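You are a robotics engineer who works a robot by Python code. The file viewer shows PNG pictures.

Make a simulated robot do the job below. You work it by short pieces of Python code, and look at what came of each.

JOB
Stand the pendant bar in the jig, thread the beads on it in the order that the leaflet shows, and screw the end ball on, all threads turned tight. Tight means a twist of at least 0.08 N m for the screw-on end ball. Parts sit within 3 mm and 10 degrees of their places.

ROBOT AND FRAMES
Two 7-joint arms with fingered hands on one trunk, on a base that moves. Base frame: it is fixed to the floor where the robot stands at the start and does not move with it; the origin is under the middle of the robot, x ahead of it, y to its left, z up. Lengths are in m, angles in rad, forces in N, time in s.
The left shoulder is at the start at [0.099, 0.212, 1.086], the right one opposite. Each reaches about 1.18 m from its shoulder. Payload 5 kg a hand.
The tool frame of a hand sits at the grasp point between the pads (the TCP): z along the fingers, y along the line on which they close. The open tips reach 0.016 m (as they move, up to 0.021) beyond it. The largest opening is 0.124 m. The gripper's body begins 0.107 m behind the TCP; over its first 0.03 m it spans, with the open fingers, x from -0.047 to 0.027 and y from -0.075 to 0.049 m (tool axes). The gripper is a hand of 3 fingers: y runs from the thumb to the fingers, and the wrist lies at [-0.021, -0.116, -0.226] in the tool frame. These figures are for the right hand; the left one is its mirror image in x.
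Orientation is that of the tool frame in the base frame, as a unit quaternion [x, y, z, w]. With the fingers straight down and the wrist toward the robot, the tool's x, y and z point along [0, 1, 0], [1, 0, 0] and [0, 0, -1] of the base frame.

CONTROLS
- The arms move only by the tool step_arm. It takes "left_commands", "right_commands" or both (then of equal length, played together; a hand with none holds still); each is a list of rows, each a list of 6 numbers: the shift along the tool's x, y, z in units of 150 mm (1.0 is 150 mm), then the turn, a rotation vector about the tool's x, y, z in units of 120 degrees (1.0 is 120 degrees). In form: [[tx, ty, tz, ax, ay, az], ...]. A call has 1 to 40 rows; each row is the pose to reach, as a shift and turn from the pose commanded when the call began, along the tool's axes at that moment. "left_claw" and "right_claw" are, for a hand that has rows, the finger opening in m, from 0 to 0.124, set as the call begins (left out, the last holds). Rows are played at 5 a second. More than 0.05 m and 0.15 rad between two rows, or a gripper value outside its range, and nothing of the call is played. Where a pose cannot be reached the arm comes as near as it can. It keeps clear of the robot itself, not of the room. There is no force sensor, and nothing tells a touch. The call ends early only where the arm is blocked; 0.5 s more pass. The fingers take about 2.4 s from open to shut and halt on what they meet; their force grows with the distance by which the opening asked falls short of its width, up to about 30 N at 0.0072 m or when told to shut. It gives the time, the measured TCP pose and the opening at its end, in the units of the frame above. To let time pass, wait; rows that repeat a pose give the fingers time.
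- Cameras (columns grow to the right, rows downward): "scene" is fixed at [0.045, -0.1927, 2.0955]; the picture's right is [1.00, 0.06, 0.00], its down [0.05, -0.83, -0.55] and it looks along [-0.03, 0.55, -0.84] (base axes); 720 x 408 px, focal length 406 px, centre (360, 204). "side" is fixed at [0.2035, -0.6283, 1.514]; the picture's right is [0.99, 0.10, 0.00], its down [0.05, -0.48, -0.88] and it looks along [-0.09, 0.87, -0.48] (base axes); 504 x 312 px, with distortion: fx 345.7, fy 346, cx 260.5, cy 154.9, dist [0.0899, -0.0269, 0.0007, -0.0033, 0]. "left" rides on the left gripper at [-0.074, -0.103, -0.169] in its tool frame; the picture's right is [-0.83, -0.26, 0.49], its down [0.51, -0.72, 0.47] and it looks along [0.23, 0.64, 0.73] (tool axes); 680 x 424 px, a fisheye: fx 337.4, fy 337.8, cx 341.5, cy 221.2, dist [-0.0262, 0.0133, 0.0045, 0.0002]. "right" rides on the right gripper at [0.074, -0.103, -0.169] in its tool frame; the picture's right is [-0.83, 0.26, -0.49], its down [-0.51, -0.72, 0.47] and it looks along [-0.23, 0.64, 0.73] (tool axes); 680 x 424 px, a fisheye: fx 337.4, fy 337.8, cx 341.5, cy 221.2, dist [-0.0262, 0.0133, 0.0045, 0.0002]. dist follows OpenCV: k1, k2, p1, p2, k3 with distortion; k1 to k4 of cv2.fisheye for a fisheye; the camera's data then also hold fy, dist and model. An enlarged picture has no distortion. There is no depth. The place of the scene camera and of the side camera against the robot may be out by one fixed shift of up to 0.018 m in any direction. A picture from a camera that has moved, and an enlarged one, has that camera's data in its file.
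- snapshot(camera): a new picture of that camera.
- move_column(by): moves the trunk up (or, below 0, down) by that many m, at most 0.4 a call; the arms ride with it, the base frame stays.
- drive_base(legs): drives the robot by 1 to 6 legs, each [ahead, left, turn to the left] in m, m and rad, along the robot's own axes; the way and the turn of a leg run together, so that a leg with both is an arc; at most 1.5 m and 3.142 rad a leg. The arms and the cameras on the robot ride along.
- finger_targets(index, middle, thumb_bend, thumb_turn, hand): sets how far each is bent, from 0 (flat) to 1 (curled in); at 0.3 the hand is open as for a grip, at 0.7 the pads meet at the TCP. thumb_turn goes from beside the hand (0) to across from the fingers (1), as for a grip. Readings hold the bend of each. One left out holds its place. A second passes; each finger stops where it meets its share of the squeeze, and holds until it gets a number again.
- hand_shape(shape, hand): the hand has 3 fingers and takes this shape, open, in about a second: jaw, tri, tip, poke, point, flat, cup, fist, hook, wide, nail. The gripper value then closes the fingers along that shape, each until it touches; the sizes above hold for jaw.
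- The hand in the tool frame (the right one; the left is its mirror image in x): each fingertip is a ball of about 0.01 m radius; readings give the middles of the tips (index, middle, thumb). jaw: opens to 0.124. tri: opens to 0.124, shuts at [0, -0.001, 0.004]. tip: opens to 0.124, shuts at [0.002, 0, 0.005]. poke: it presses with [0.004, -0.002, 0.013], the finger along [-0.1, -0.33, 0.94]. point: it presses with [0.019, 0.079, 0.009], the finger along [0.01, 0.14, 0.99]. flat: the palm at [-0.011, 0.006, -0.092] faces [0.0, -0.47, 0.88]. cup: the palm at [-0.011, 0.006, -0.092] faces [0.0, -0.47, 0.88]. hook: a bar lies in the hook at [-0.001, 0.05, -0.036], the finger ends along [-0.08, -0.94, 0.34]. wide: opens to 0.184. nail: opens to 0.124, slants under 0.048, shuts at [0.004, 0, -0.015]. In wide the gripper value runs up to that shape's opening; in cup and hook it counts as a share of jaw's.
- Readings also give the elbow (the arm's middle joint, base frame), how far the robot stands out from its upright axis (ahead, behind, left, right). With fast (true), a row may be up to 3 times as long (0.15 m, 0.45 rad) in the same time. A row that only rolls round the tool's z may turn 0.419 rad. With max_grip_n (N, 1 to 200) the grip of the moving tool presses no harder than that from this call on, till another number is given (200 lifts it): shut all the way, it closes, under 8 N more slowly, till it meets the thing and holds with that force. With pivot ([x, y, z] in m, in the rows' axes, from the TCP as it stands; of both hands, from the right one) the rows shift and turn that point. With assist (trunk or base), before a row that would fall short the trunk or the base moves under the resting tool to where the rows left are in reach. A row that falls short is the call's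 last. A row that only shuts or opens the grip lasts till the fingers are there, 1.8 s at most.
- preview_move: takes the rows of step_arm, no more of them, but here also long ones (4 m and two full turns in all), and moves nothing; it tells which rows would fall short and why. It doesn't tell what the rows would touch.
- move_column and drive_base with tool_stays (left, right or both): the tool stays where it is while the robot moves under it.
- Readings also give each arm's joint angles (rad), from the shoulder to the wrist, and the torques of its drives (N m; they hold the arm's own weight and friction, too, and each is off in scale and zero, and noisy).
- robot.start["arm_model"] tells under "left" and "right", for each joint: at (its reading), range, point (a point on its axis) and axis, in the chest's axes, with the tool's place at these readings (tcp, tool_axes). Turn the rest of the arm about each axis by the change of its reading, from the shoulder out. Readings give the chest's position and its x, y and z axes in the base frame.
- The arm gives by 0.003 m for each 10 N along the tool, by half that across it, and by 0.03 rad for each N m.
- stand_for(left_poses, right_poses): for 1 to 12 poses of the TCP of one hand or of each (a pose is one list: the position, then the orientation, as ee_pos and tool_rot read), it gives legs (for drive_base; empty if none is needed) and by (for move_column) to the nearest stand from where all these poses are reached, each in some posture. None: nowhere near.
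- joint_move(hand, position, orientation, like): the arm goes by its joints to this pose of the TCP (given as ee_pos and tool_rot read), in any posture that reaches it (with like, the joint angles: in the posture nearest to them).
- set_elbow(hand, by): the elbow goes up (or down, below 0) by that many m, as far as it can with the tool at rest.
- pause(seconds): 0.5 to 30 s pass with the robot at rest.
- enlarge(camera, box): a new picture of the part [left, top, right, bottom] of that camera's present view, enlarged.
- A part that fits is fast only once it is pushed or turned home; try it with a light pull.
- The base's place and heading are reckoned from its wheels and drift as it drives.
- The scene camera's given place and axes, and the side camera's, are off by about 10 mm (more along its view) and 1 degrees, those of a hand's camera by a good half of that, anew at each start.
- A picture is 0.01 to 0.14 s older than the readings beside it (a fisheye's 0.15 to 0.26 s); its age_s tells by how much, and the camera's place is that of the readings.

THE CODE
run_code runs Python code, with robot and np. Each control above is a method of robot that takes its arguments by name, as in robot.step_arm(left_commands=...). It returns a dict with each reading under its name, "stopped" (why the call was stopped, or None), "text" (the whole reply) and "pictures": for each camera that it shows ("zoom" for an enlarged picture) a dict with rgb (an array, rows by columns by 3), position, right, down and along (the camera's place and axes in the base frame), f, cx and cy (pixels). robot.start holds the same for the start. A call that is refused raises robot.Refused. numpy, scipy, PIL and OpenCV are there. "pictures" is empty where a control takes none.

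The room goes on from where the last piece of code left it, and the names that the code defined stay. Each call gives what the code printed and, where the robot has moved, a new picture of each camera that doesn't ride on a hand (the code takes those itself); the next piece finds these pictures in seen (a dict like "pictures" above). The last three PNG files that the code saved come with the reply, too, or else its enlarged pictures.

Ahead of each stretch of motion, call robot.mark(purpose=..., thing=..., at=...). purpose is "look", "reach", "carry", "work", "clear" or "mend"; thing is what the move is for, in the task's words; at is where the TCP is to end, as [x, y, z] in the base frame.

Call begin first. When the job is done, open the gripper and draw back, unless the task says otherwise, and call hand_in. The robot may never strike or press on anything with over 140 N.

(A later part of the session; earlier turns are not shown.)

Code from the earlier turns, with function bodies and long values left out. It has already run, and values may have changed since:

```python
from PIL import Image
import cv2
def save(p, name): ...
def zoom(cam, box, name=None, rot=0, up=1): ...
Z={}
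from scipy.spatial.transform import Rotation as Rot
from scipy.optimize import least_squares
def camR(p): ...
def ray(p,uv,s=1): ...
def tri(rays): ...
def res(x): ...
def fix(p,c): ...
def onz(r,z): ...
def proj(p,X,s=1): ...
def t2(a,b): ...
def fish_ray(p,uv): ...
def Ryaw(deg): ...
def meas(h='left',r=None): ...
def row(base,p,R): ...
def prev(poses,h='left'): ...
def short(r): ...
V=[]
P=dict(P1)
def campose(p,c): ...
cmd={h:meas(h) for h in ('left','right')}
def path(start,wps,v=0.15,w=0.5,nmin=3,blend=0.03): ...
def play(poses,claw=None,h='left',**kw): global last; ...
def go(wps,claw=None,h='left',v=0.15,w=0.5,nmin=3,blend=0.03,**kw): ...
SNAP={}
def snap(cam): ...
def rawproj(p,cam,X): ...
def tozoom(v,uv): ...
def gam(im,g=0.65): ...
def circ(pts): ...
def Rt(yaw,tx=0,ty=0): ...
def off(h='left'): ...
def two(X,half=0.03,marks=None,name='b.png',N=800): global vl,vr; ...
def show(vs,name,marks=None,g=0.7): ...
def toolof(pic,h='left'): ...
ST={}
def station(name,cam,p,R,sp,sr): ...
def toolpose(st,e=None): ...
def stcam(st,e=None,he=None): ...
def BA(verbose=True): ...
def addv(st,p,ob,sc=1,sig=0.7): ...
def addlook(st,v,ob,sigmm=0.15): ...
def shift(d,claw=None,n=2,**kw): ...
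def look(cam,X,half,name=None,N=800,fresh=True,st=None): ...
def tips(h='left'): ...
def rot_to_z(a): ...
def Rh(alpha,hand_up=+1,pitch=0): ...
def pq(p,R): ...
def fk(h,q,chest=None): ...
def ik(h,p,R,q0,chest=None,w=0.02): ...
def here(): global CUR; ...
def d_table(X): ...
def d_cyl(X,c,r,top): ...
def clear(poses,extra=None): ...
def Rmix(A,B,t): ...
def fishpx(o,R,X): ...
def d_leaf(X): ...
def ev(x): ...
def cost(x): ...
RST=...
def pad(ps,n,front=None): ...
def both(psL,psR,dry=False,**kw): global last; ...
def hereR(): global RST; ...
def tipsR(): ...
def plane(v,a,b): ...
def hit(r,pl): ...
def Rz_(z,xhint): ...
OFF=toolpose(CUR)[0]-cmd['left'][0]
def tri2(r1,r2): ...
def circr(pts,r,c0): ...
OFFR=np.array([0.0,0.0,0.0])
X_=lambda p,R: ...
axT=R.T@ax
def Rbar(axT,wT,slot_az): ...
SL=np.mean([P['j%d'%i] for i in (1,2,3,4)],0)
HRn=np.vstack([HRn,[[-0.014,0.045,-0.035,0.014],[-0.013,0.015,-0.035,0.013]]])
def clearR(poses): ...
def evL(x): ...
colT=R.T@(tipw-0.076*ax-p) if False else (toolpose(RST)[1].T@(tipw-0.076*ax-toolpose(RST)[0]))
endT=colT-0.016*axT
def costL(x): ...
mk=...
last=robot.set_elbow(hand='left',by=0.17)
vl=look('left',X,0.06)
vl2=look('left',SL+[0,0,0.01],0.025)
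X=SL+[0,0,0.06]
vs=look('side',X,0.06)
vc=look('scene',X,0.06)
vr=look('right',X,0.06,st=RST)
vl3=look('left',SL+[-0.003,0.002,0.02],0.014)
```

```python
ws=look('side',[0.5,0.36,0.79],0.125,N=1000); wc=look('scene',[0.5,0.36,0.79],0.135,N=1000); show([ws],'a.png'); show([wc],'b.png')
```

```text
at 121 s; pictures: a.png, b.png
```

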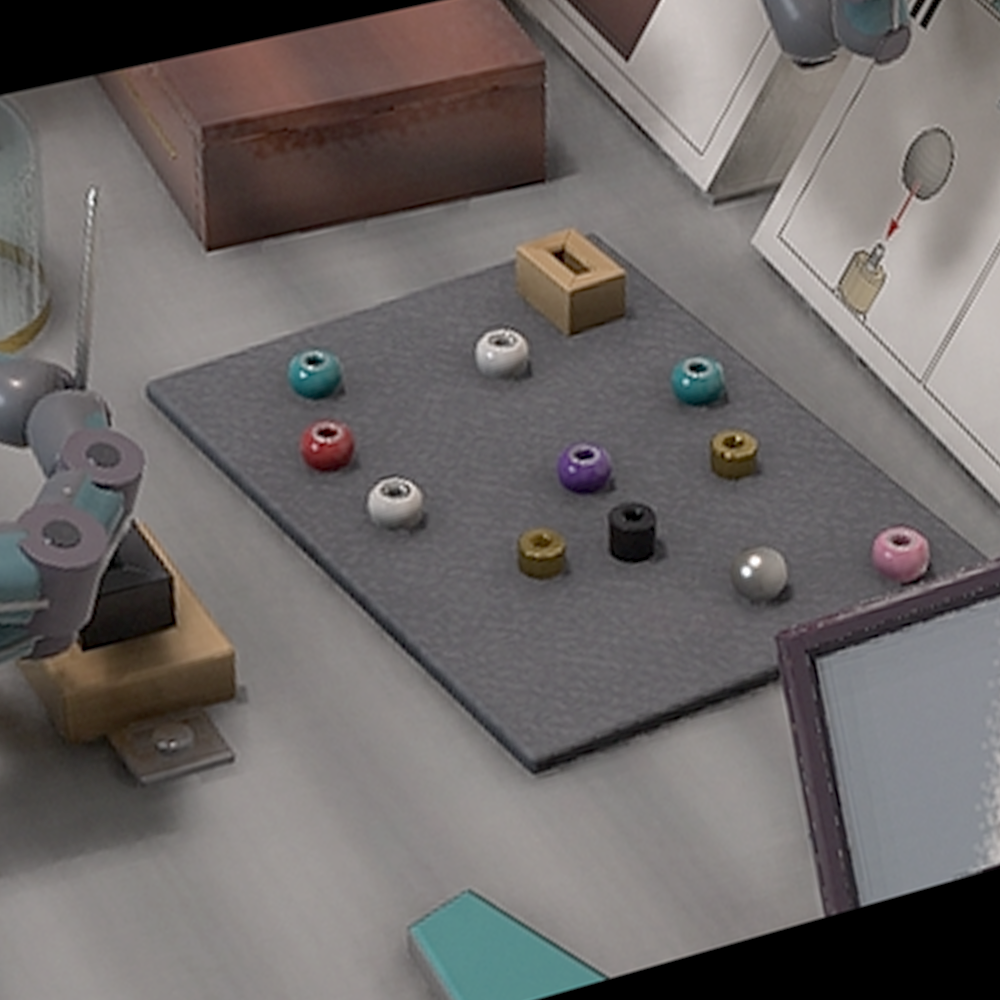

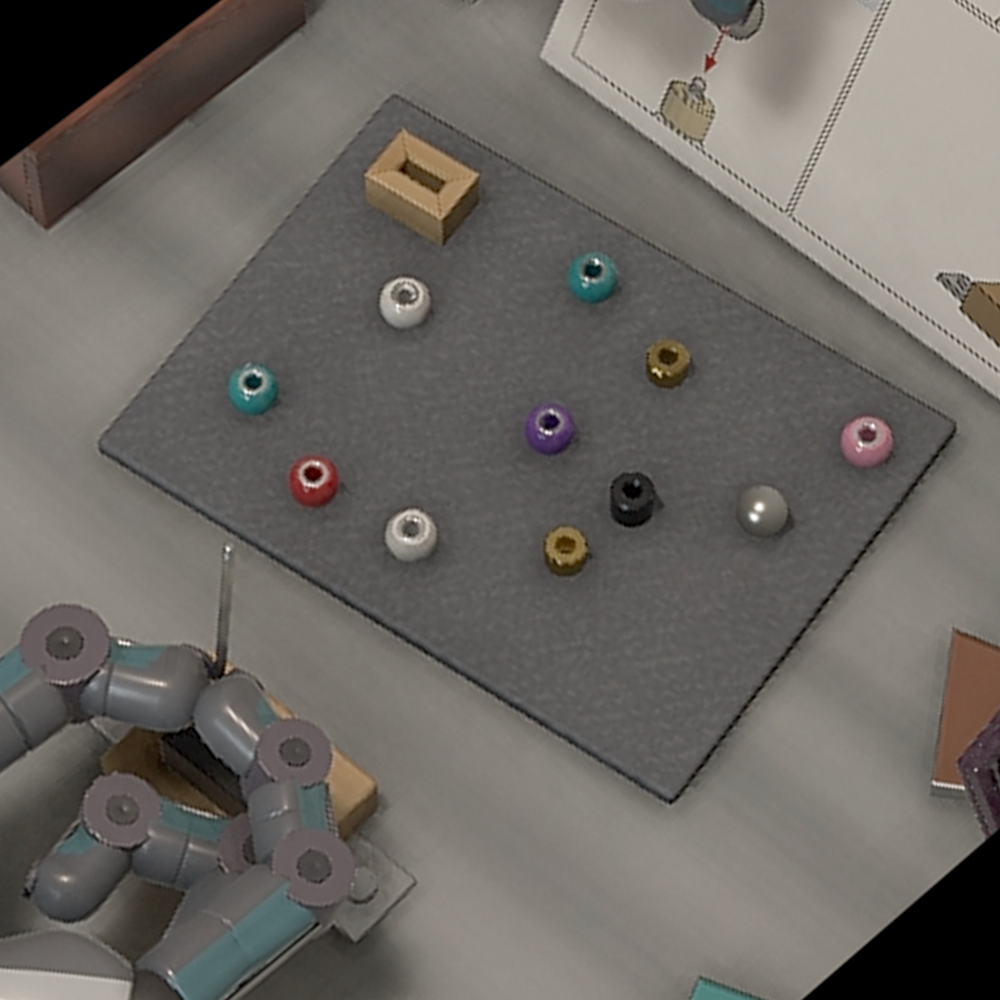

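```python
for st in ('L2','L3','L9','L10','R3','L35'): ST[st]['sp']=0.004; ST[st]['sr']=0.012
for v in V:
    for n in list(v['obs']):
        if n[:2] in ('b_','c_') or (n[0]=='k' and v['st']=='R'): del v['obs'][n]
V[:]=[v for v in V if v['obs']]
nb=lambda d:{('n_'+k if k not in ('sc1','sc2','j3','g1') else k):u for k,u in d.items()}
addv(CUR,Z['l7'],nb(dict(pink=(240,195),ball=(294,183),black=(340,189),goldB=(385,178),whiteA=(465,196),red=(520,236),purple=(357,229),goldA=(285,244),tealB=(287,293),whiteB=(397,323),tealA=(547,306),m1=(752,348),m2=(327,509),m3=(214,208),m4=(398,108),sc1=(749,163))),1.7,0.7)
addlook('side',ws,nb(dict(tealA=(314,361),red=(328,432),whiteA=(395,488),whiteB=(502,340),tealB=(697,367),purple=(584,455),goldA=(734,442),goldB=(541,540),black=(632,514),ball=(759,574),pink=(901,540),m1=(146,385),m4=(534,765),sc2=(172,738),g1=(469,890))),0.35)
addlook('scene',wc,nb(dict(tealA=(253,381),red=(313,473),whiteA=(411,527),whiteB=(404,295),tealB=(592,270),purple=(550,422),goldA=(667,357),goldB=(566,546),black=(632,486),ball=(762,511),pink=(867,433),m1=(98,444),m2=(394,95),m3=(957,427),m4=(671,799))),0.35)
addlook(CUR,vl2,dict(j3=(134,450),j4=(448,343),j1=(718,580),j2=(390,705)),0.15)
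addlook(CUR,vl,dict(d_top=(385,26)),0.25); addlook('side',vs,dict(d_top=(422,162)),0.35); addlook('scene',vc,dict(d_top=(419,254)),0.35)
addlook(RST,vr,dict(d_top=(379,112),n_tealB=(57,445),n_goldA=(181,441),n_pink=(354,392),n_purple=(171,496),n_black=(293,474),n_red=(49,629)),0.25)
BA()
SL=np.mean([P['j%d'%i] for i in (1,2,3,4)],0); print(SL,[P['j%d'%i] for i in (1,2,3,4)])
def zray(v,uv):
    o,R=stcam(v['st']); z=v['z']; q=tozoom(v,uv); d=R@np.array([(q[0]-z['cx'])/z['f'],(q[1]-z['cy'])/z['f'],1]); return o,d/np.linalg.norm(d)
def fitbar(pts,lines,x0):
    def f(x):
        T_=x[:3]; a=np.r_[x[3:5],1]; a/=np.linalg.norm(a); r=[]
        for (o,d),s_,sig in pts: r+=list(np.cross(T_-s_*a-o,d)/sig)
        for (o,d),sig in lines:
            n=np.cross(d,a); r.append((T_-o)@n/np.linalg.norm(n)/sig)
        return r
    s=least_squares(f,x0,x_scale=0.001); a=np.r_[s.x[3:5],1]; return s.x[:3],a/np.linalg.norm(a),np.round(s.fun,1)
pts=[(zray(vl,(385,26)),0,3e-4),(zray(vs,(422,162)),0,4e-4),(zray(vc,(419,254)),0,4e-4),(zray(vr,(379,112)),0,3e-4),(zray(vl3,(461,149)),0.076,1e-4),(zray(vl2,(496,133)),0.076,1.5e-4)]
lines=[(zray(vs,(384,455)),4e-4),(zray(vc,(387,450)),4e-4),(zray(vr,(391,455)),2e-4),(zray(vr,(399,652)),3e-4)]
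TOP,ax,rs=fitbar(pts,lines,np.r_[P['d_top'],0,0]); print(TOP,ax,rs); COL=TOP-0.076*ax; END=TOP-0.092*ax; print(COL,(END-SL)*1000)
```

```text
cost 131.70653302438015 HE {'left': array([-0.0008, -0.0009, -0.0071, -0.0019, -0.0006,  0.0083]), 'right': array([-0.0043, -0.0008, -0.0012,  0.0065, -0.0043, -0.004 ])}
L0 [ 2.1 -0.9  0.8  0.6  1.8 -1.5]
L1 [-0.6 -0.2  0.3 -0.5  0.7  0.8]
L10 [-0.   0.7  3.1 -6.2  0.  -0.8]
L2 [ 0.4  0.5  0.2 -1.7  2.3 -2. ]
L3 [-0.3  0.6 -0.1 -2.9 -0.8  0.1]
L35 [  1.2  -0.2  -3.1 -10.7   4.6   0.2]
L52 [ 0.5 -0.   0.2 -0.1 -0.9 -0.2]
L9 [-0.4  0.8 -0.2  3.3  0.  -1. ]
R [ 0.1  0.3 -0.2  1.4 -0.7  2. ]
R0 [ 1.3  0.   0.8  2.   2.9 -3. ]
R3 [ 0.7 -0.4  3.7 -2.9 -0.5  0.2]
R36 [-0.2  0.1 -0.4  0.   0.2 -0.3]
R53 [-0.3 -0.  -0.1 -0.3  0.7 -0.2]
scene [ -6.5  -1.9 -21.2  15.9 -20.2 -19.9]
side [ -1.1  11.4  -5.2 -13.3  -6.8   5.7]
scene rms 0.54 worst m4 1.7
side rms 0.65 worst j4 2.7
L0 rms 0.6 worst j2 2.3
R0 rms 0.78 worst purple 2.2
L1 rms 0.51 worst j1 1.7
R rms 0.74 worst m4 2.1
L2 rms 0.64 worst j3 2.0
L2 rms 0.16 worst k1 0.3
L3 rms 0.52 worst j1 1.3
L3 rms 0.19 worst k2 0.3
R rms 0.15 worst collar 0.2
L9 rms 0.16 worst h2 0.3
R rms 0.2 worst h2 0.3
L10 rms 0.66 worst sc1 0.9
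R rms 0.95 worst whiteB 1.6
L10 rms 0.45 worst j4 0.9
R rms 0.82 worst j1 2.2
scene rms 0.56 worst ball 1.2
R3 rms 0.66 worst j3 1.8
side rms 0.68 worst m4 1.4
R36 rms 0.79 worst u_col 2.0
L35 rms 0.72 worst u_col 2.7
L52 rms 0.62 worst n_black 1.8
side rms 0.43 worst sc2 1.1
scene rms 0.47 worst n_black 1.4
L52 rms 0.7 worst j2 1.3
L52 rms 0.34 worst d_top 0.4
side rms 0.16 worst d_top 0.2
scene rms 0.48 worst d_top 0.6
R53 rms 0.48 worst n_purple 1.1
k0 [ 0.1098  0.0184 -0.0579]
k1 [ 0.3277  0.0846 -0.1779]
k2 [-0.2385 -0.1118  0.1713]
k3 [ 0.2554 -0.0428 -0.0934]
[0.3943 0.3414 0.8107] [array([0.3804, 0.3553, 0.8108]), array([0.4036, 0.3586, 0.8105]), array([0.4083, 0.3274, 0.8107]), array([0.3849, 0.3242, 0.8107])]
[0.3977 0.341  0.9122] [0.1178 0.016  0.9929] [ 0.4 -0.2  0.1 -0.5  0.2  0.1  0.1 -0.1 -0.   0.2  1.5 -0.4 -1.6  0.4  0.5  1.2 -0.3 -0.4  0.1  0.2  0.8  0.6]
[0.3887 0.3398 0.8368] [-7.4318 -1.8713 10.2142]
at 121 s; pictures: none, as the robot has not moved
```

```python
import inspect
print(endT,colT,axT,OFF,OFFR)
print({k:P[k] for k in P if k.startswith('j') or k.startswith('s')})
vl=look('left',END+[0.002,0,0.002],0.022,N=800)
vs=look('side',END+[0.002,0,0.02],0.05,N=800)
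show([vl,vs],'a.png')
```

```text
[-0.0314  0.0036 -0.0029] [-0.0156  0.0014 -0.0032] [ 0.9902 -0.1388 -0.0166] [-0.0018 -0.0002  0.0009] [0. 0. 0.]
{'j1': array([0.3804, 0.3553, 0.8108]), 'j2': array([0.4036, 0.3586, 0.8105]), 'j3': array([0.4083, 0.3274, 0.8107]), 'j4': array([0.3849, 0.3242, 0.8107]), 'sc1': array([0.3884, 0.3828, 0.785 ]), 'sc2': array([0.4004, 0.2997, 0.7851]), 'slot': array([0.3941, 0.3413, 0.8107]), 's1': array([0.3907, 0.348 , 0.8108]), 's3': array([0.3981, 0.3349, 0.8106]), 's4': array([0.3926, 0.3341, 0.8108])}
at 121 s; pictures: a.png
```

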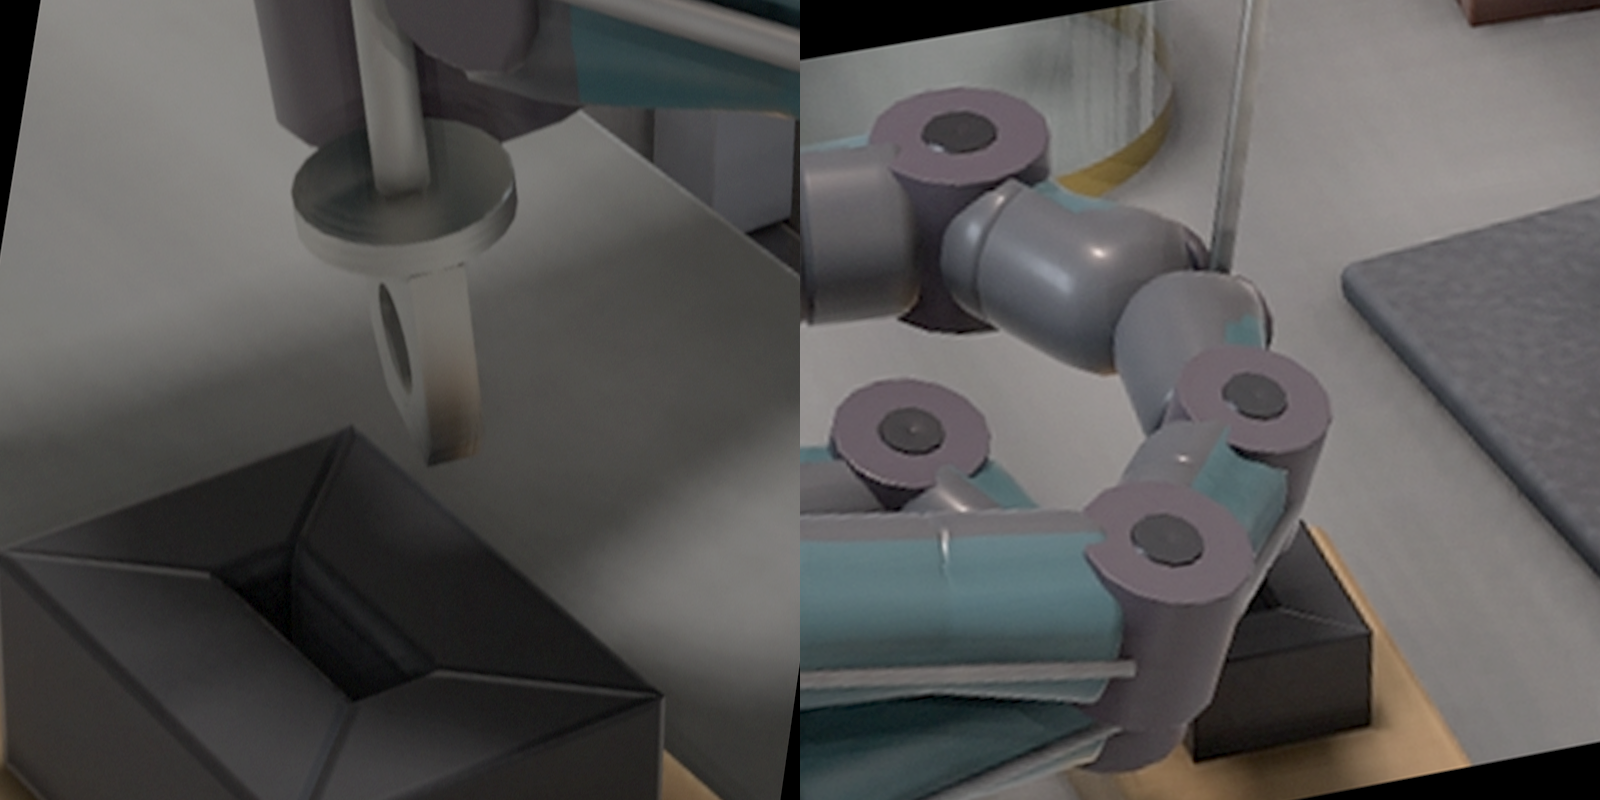

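```python
vl=look('left',END+[0.001,0,0.008],0.012,N=900)
vr=look('right',END+[0.001,0,0.008],0.025,N=900,st=RST)
show([vl,vr],'a.png',g=0.6)
print(vl['along'],vr['along'],vr['position'])
```

```text
[-0.3541 -0.7683 -0.5333] [ 0.8267 -0.1777 -0.5338] [0.2092 0.3779 0.9442]
at 121 s; pictures: a.png
```

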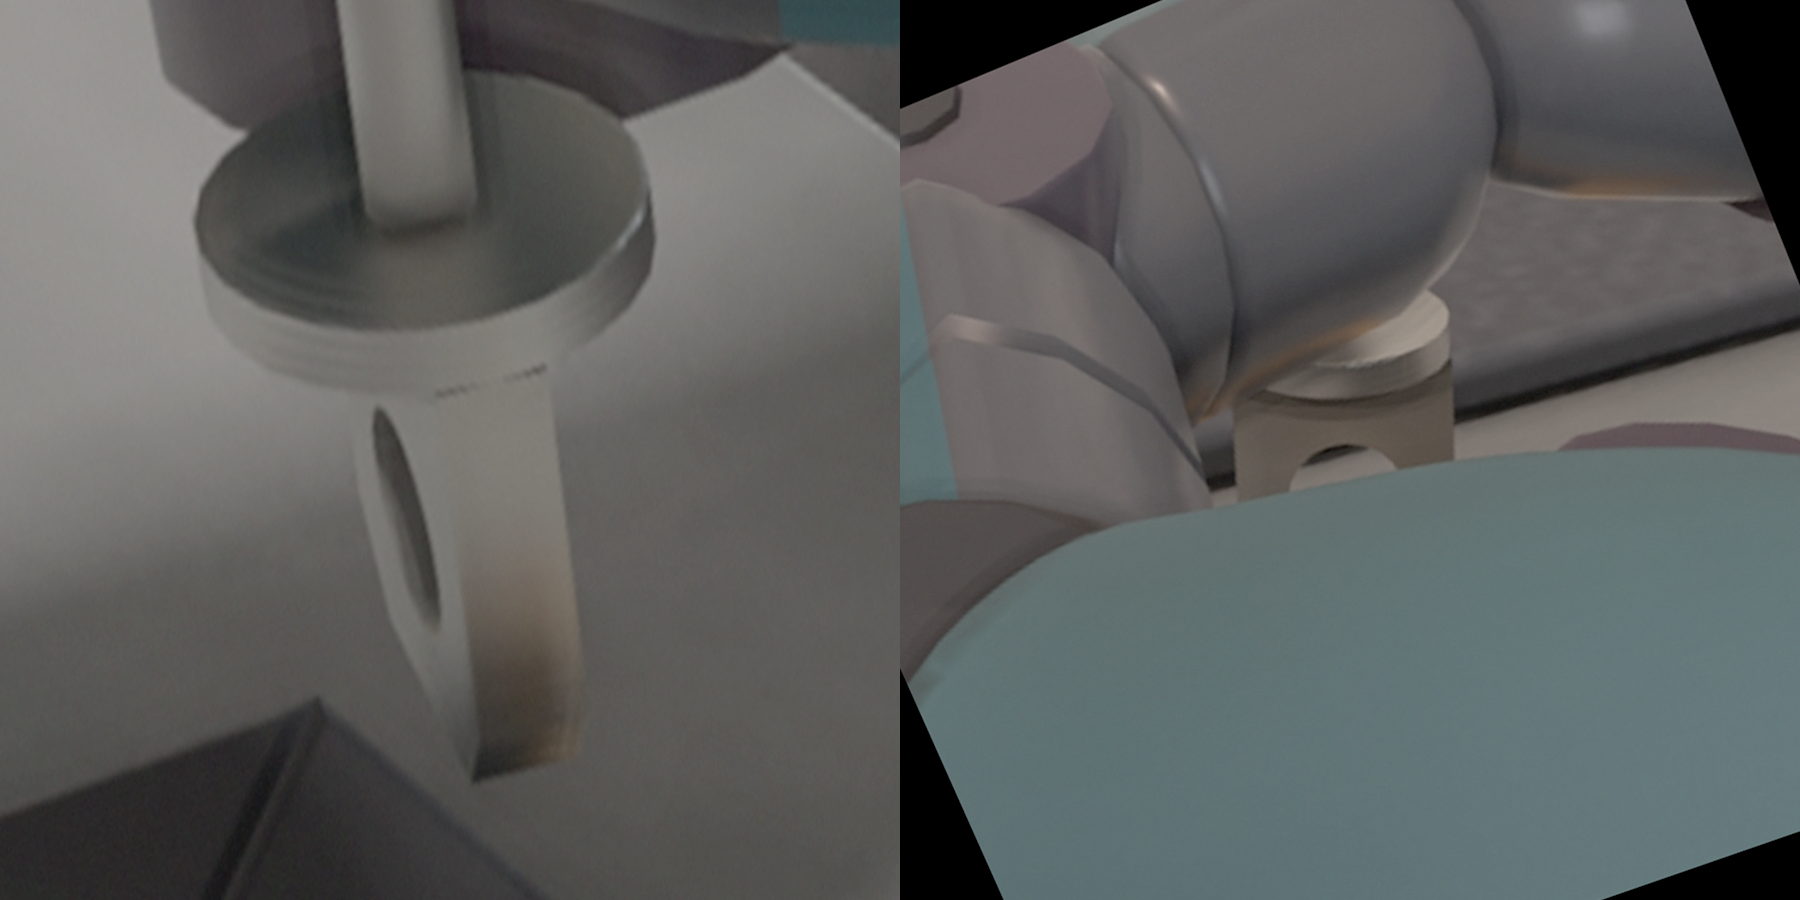

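```python
def barmodel(COL,ax,az):
    w=np.array([np.cos(np.radians(az)),np.sin(np.radians(az)),0]); w-=ax*(w@ax); w/=np.linalg.norm(w); n=np.cross(ax,w)
    L=[]
    th=np.linspace(0,2*np.pi,40)
    for dz in (0,-0.002): L.append([COL+ax*dz+0.006*(np.cos(t)*w+np.sin(t)*n) for t in th])
    for sn in (-1,1):
        L.append([COL+ax*dz+w*dw+n*sn*0.0015 for dz,dw in [(-0.002,0.006),(-0.013,0.006),(-0.016,0.0045),(-0.016,-0.0045),(-0.013,-0.006),(-0.002,-0.006)]])
    L.append([COL,COL+ax*0.076])
    return L
def over(v,L,g=0.6):
    im=np.ascontiguousarray(gam(v['rgb'],g))
    for l in L:
        q=np.array([proj(v,X)-.5 for X in l]).round().astype(np.int32); cv2.polylines(im,[q],False,(255,0,0),1,cv2.LINE_AA)
    return im
# shift model so the collar centre falls on the seen one
o_,d_=zray(vl,(424,198)); Cc=o_+d_*((COL-o_)@d_); print((Cc-COL)*1000)
Image.fromarray(np.hstack([over(vl,barmodel(Cc,ax,az))[:,150:750] for az in (-96,-100,-104)])).save('a.png')
```

```text
[-0.069  -0.1185  0.2275]
at 121 s; pictures: a.png
```

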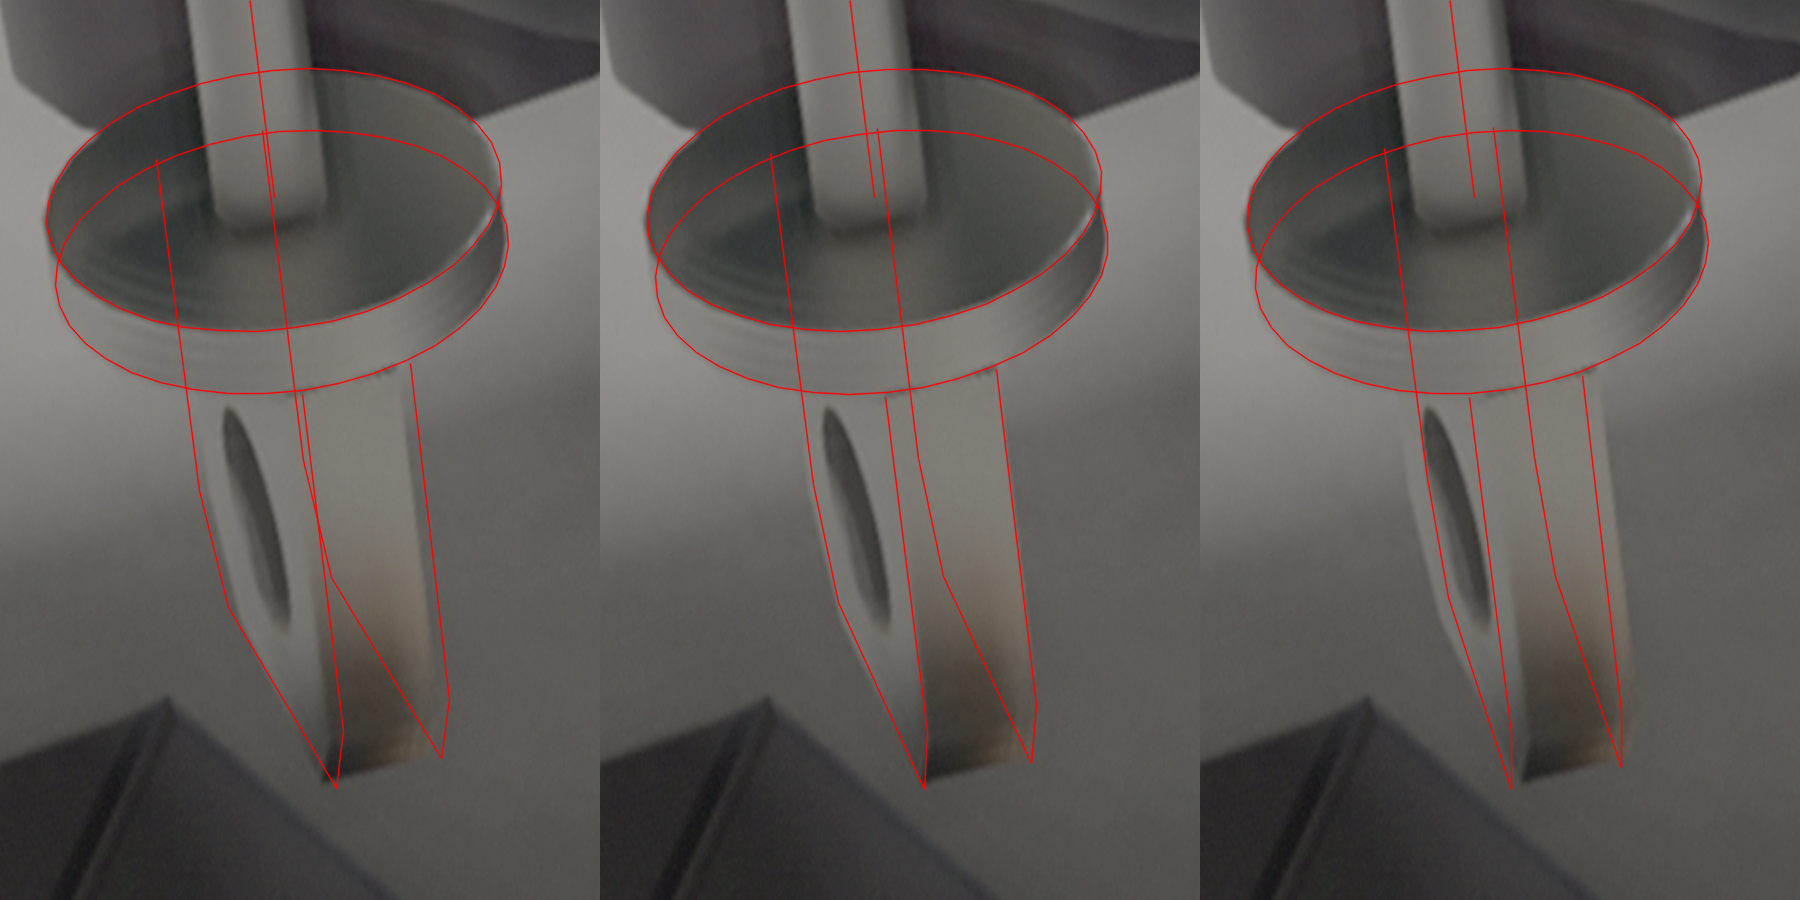

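```python
pc0,Rc0=cmd['right']
END=Cc-0.016*ax; COL=Cc
# bar in the commanded tool frame
endT=Rc0.T@(END-pc0); colT=Rc0.T@(COL-pc0); axT=Rc0.T@ax
print(endT,colT,axT)
for dy in (17.3,):
    dR=Rot.from_euler('z',dy,degrees=True).as_matrix()@rot_to_z(ax)
    Rup=dR@Rc0
    print(Rup)
    for hz in (0.004,0,-0.005,-0.009,-0.012,-0.014):
        pp=SL+[0,0,hz]-Rup@endT
        print(hz,pp,clearR([(pp,Rup)]))
pH=SL+[0,0,0.004]-Rup@endT
psR=path(cmd['right'],[(pH,Rup)],v=0.05,w=0.25)
print(len(psR),clearR(psR)); print(prev(psR+[(pH-[0,0,0.018],Rup)],'right')['text'])
print(HRn.round(3))
```

```text
[-0.0294  0.0023 -0.0103] [-0.0136  0.0004 -0.0087] [ 0.9881 -0.1164  0.1003]
[[-0.0125  0.5899  0.8074]
 [-0.1531 -0.7991  0.5814]
 [ 0.9881 -0.1164  0.1003]]
0.004 [0.4009 0.3447 0.845 ] {'table': (0.011, 0, 5), 'dome': (0.099, 0, 7), 'jig': (0.002, 0, 17), 'jigbase': (0.009, 0, 6)}
0 [0.4009 0.3447 0.841 ] {'table': (0.007, 0, 5), 'dome': (0.099, 0, 7), 'jig': (-0.002, 0, 17), 'jigbase': (0.005, 0, 6)}
-0.005 [0.4009 0.3447 0.836 ] {'table': (0.002, 0, 5), 'dome': (0.099, 0, 7), 'jig': (-0.007, 0, 17), 'jigbase': (0.001, 0, 6)}
-0.009 [0.4009 0.3447 0.832 ] {'table': (-0.002, 0, 5), 'dome': (0.099, 0, 7), 'jig': (-0.011, 0, 17), 'jigbase': (-0.002, 0, 6)}
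-0.012 [0.4009 0.3447 0.829 ] {'table': (-0.005, 0, 5), 'dome': (0.099, 0, 7), 'jig': (-0.014, 0, 17), 'jigbase': (-0.004, 0, 6)}
-0.014 [0.4009 0.3447 0.827 ] {'table': (-0.007, 0, 5), 'dome': (0.099, 0, 7), 'jig': (-0.016, 0, 17), 'jigbase': (-0.005, 0, 6)}
9 {'table': (0.011, 8, 5), 'dome': (0.091, 0, 7), 'jig': (0.002, 8, 17), 'jigbase': (0.009, 8, 6)}
every row is in reach
right fingertips at the last pose, as now bent (base frame): [[0.394, 0.329, 0.831], [0.343, 0.31, 0.807], [0.381, 0.342, 0.829]]
[[ 0.004  0.009 -0.015  0.011]
 [ 0.003 -0.01  -0.016  0.012]
 [ 0.004  0.028 -0.028  0.014]
 [ 0.004  0.045 -0.05   0.015]
 [ 0.004  0.05  -0.09   0.018]
 [-0.02   0.05  -0.09   0.018]
 [-0.02   0.03  -0.045  0.016]
 [-0.    -0.033 -0.028  0.015]
 [-0.    -0.048 -0.06   0.018]
 [-0.    -0.048 -0.1    0.027]
 [-0.008  0.    -0.12   0.038]
 [-0.01  -0.05  -0.15   0.04 ]
 [-0.018 -0.085 -0.185  0.05 ]
 [-0.021 -0.116 -0.226  0.07 ]
 [ 0.08  -0.11  -0.18   0.03 ]
 [-0.014  0.045 -0.035  0.014]
 [-0.013  0.015 -0.035  0.013]]
at 121 s; pictures: scene, side
```

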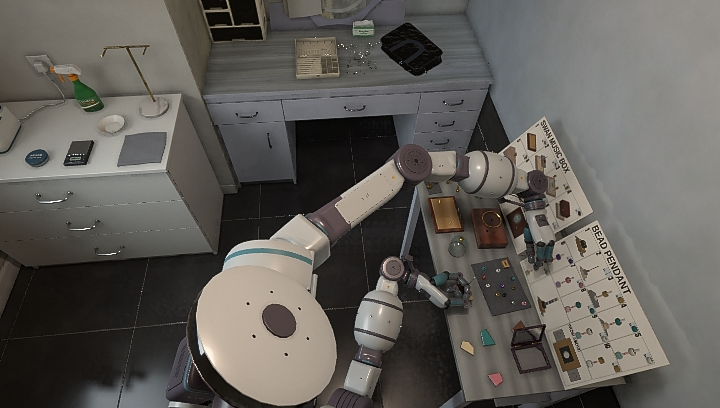

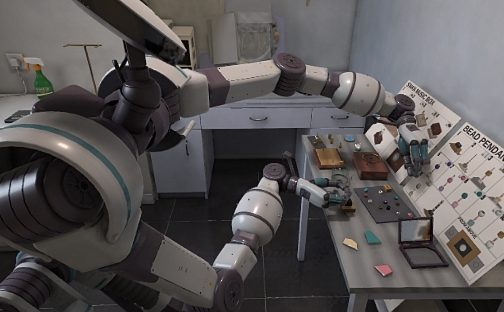

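```python
v1=look('left',[0.36,0.33,0.82],0.08,N=900)
v2=look('side',[0.36,0.33,0.82],0.10,N=900)
show([v1,v2],'a.png',g=0.6)
print(last['right_fingertips'], last.get('right_finger_bend'), [k for k in last])
```

```text
[[0.0071, 0.0074, -0.015], [-0.0134, -0.0034, -0.0687], [0.0024, -0.0099, -0.0175]] None ['stopped', 'text', 'clock', 'left_ee_pos', 'left_tool_rot', 'left_finger_gap', 'left_shape', 'left_bend', 'left_fingertips', 'left_joint angles', 'left_joint torques', 'left_elbow', 'right_ee_pos', 'right_tool_rot', 'right_finger_gap', 'right_shape', 'right_bend', 'right_fingertips', 'right_joint angles', 'right_joint torques', 'right_elbow', 'trunk travel left (down, up)', 'robot x, y, heading', 'stands out', 'chest position', 'chest axes', 'pictures']
at 121 s; pictures: a.png
```

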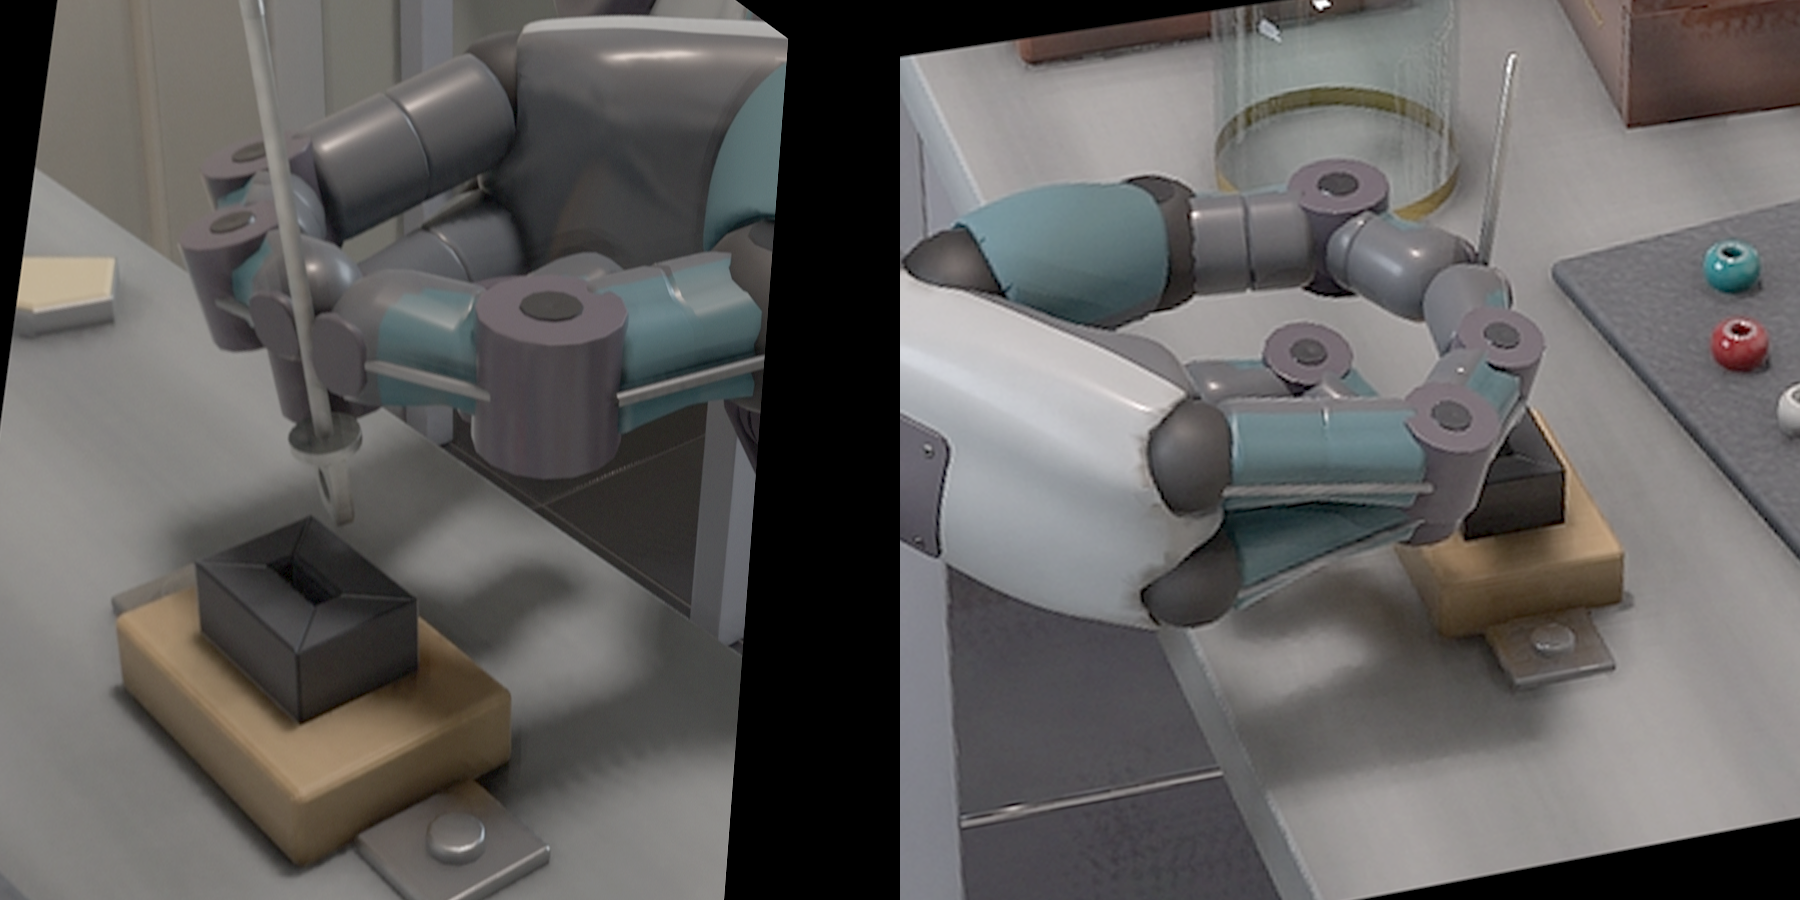

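```python
def onzv(v,uv,z):
    o,d=zray(v,uv); return o+d*(z-o[2])/d[2]
wb=[onzv(v1,uv,0.794) for uv in [(118,622),(297,800),(510,695)]]
print(wb, [onzv(v1,uv,0.781) for uv in [(122,690),(303,865)]])
pT,RT=toolpose(RST)
for nm,a1,a2 in [('idxMCP',(497,72),(290,458)),('midMCP',(500,228),(290,580)),('idxPIPtop',(254,152),(550,415)),('idxDIPtop',(232,222),(600,335))]:
    r1,r2=zray(v1,a1),zray(v2,a2); X=tri([r1,r2]); print(nm,X,RT.T@(X-pT),np.linalg.norm(np.cross(X-r1[0],r1[1]))*1000)
r1,r2=zray(v1,(305,410)),zray(v2,(522,530)); X=tri([r1,r2]); print('midPIPbottom',X,RT.T@(X-pT),np.linalg.norm(np.cross(X-r1[0],r1[1]))*1000)
```

```text
[array([0.4194, 0.3153, 0.794 ]), array([0.4112, 0.3726, 0.794 ]), array([0.3689, 0.3667, 0.794 ])] [array([0.4209, 0.3179, 0.781 ]), array([0.4112, 0.3736, 0.781 ])]
idxMCP [0.3168 0.272  0.8641] [ 0.0183  0.0394 -0.0975] 0.12773825427507646
midMCP [0.3166 0.2738 0.831 ] [-0.0147  0.0421 -0.0967] 0.21425537775057432
idxPIPtop [0.3735 0.2813 0.8619] [ 0.0182  0.0482 -0.0407] 0.26819815091333327
idxDIPtop [0.3894 0.3084 0.8622] [ 0.0161  0.0276 -0.0172] 0.3404261652223145
midPIPbottom [0.3728 0.3006 0.8173] [-0.0283  0.036  -0.0347] 1.7546905986475967
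at 121 s; pictures: none, as the robot has not moved
```

```python
pH=SL+[0,0,0.003]-Rup@endT
robot.mark(purpose='carry',thing='pendant bar',at=[float(x) for x in pH])
psR=path(cmd['right'],[(pH,Rup)],v=0.05,w=0.25)
play(psR+[psR[-1]]*2,h='right')
hereR()
vl=look('left',SL+[0,0,0.008],0.018,N=900)
vl2=look('left',SL+[0,0,0.05],0.055,N=900)
vs=look('side',SL+[0,0,0.05],0.055,N=900)
vr=look('right',SL+[0,0,0.05],0.055,N=900,st=RST)
Lm=barmodel(SL+[0,0,0.019],np.array([0,0,1.]),-81.7)
Image.fromarray(np.hstack([over(vl,Lm),over(vl2,Lm)])).save('a.png')
Image.fromarray(np.hstack([over(vs,Lm),over(vr,Lm)])).save('b.png')
```

```text
t 123.0 stopped None pos [0.4005 0.345  0.8443] err mm [-0.3726  0.3072  0.3158] rot err mrad [-5.651   1.0323  3.2256] gap 0.0 tips [[0.0071, 0.0074, -0.015], [-0.0134, -0.0034, -0.0687], [0.0021, -0.0103, -0.0159]]
R54 tool at [0.4006 0.3448 0.8441] read-cmd [-0.4617  0.1217  0.1168]
at 123 s; pictures: scene, side, a.png, b.png
```

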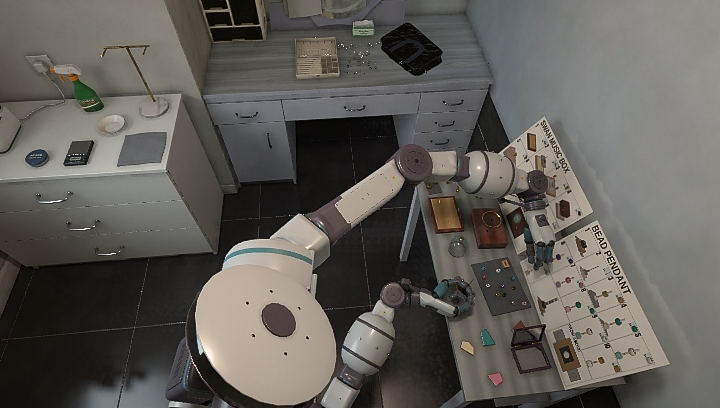

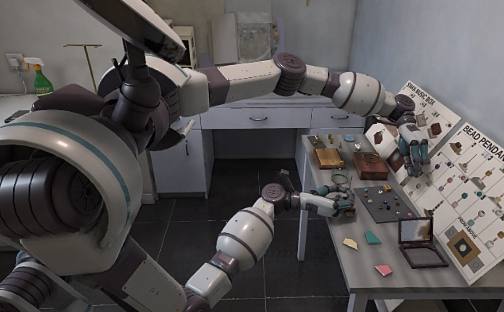

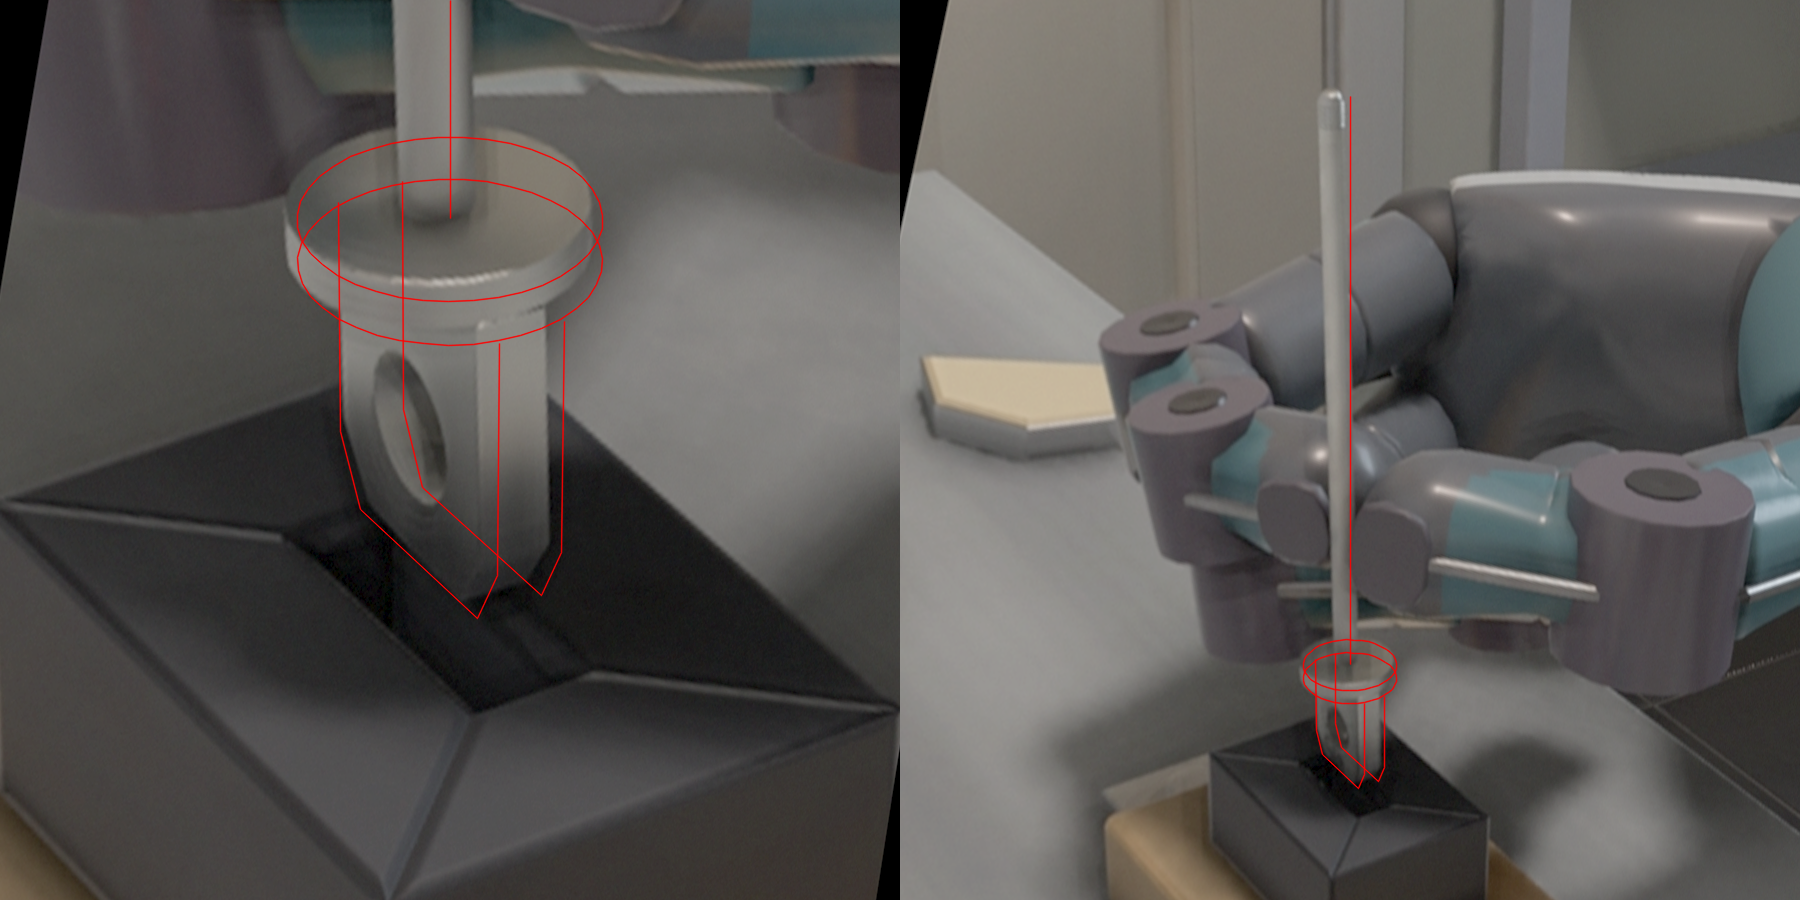

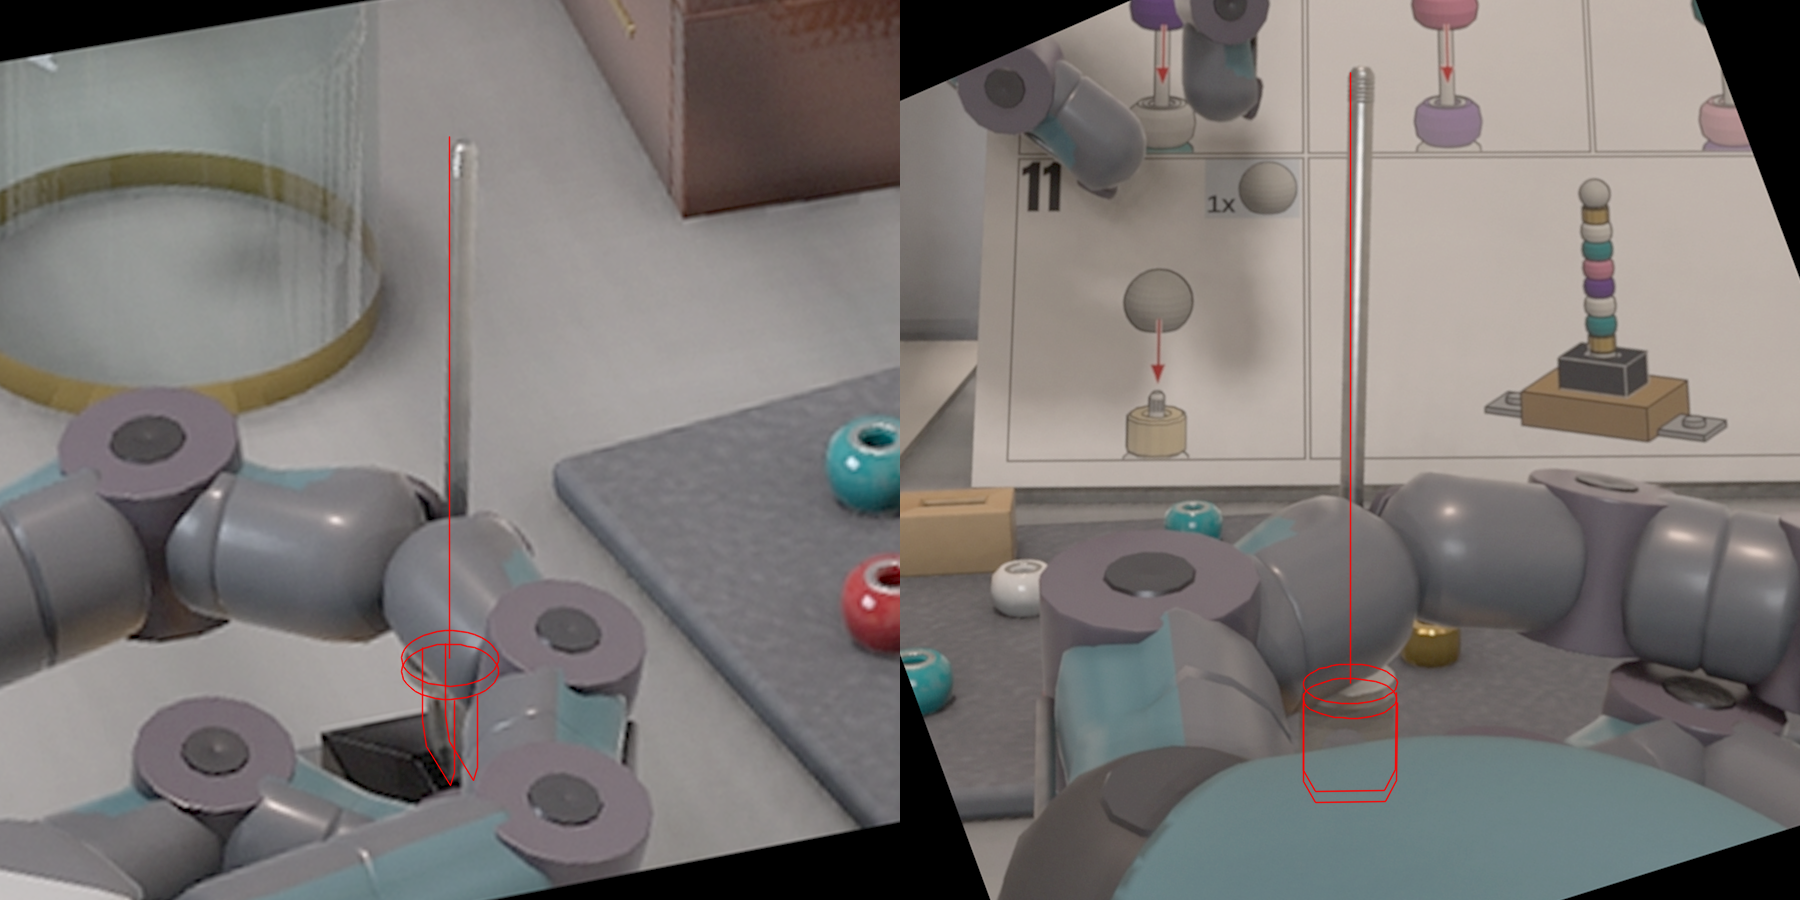

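```python
sc=[onzv(vl,uv,0.8107) for uv in [(283,538),(472,712),(592,674)]]
print('slot corners',sc,'centre',(sc[0]+sc[2])/2,'az',np.degrees(np.arctan2(*(sc[0]-sc[1])[1::-1])), np.linalg.norm(sc[0]-sc[1]),np.linalg.norm(sc[2]-sc[1]))
pts=[(zray(vl2,(431,93)),0,0.0003),(zray(vs,(464,141)),0,0.0008),(zray(vr,(462,69)),0,0.0004),(zray(vl,(437,204)),0.076,0.0001)]
lines=[(zray(vs,(456,500)),0.0008),(zray(vr,(452,490)),0.0004),(zray(vl2,(441,570)),0.0003)]
TOP,ax,res=fitbar(pts,lines,np.r_[SL+[0,0,0.095],0,0]); COL=TOP-0.076*ax; END=COL-0.016*ax
print(TOP,ax,res,(END-SL)*1000)
Image.fromarray(np.hstack([over(vl,barmodel(COL,ax,az))[:,150:750] for az in (-84,-86,-88)])).save('a.png')
```

```text
slot corners [array([0.3985, 0.3338, 0.8107]), array([0.3962, 0.348 , 0.8107]), array([0.3908, 0.3476, 0.8107])] centre [0.3946 0.3407 0.8107] az -80.95515562053075 0.014370765578740211 0.00546655896225543
[0.3962 0.3403 0.9062] [ 0.0192 -0.0092  0.9998] [ 0.3 -0.1  0.  -0.7  0.4  0.4 -0.1  0.3 -0.2 -0.3  0.2 -0.1  0.3  1.2  1.1] [ 0.1022 -0.2288  3.5048]
at 123 s; pictures: a.png
```

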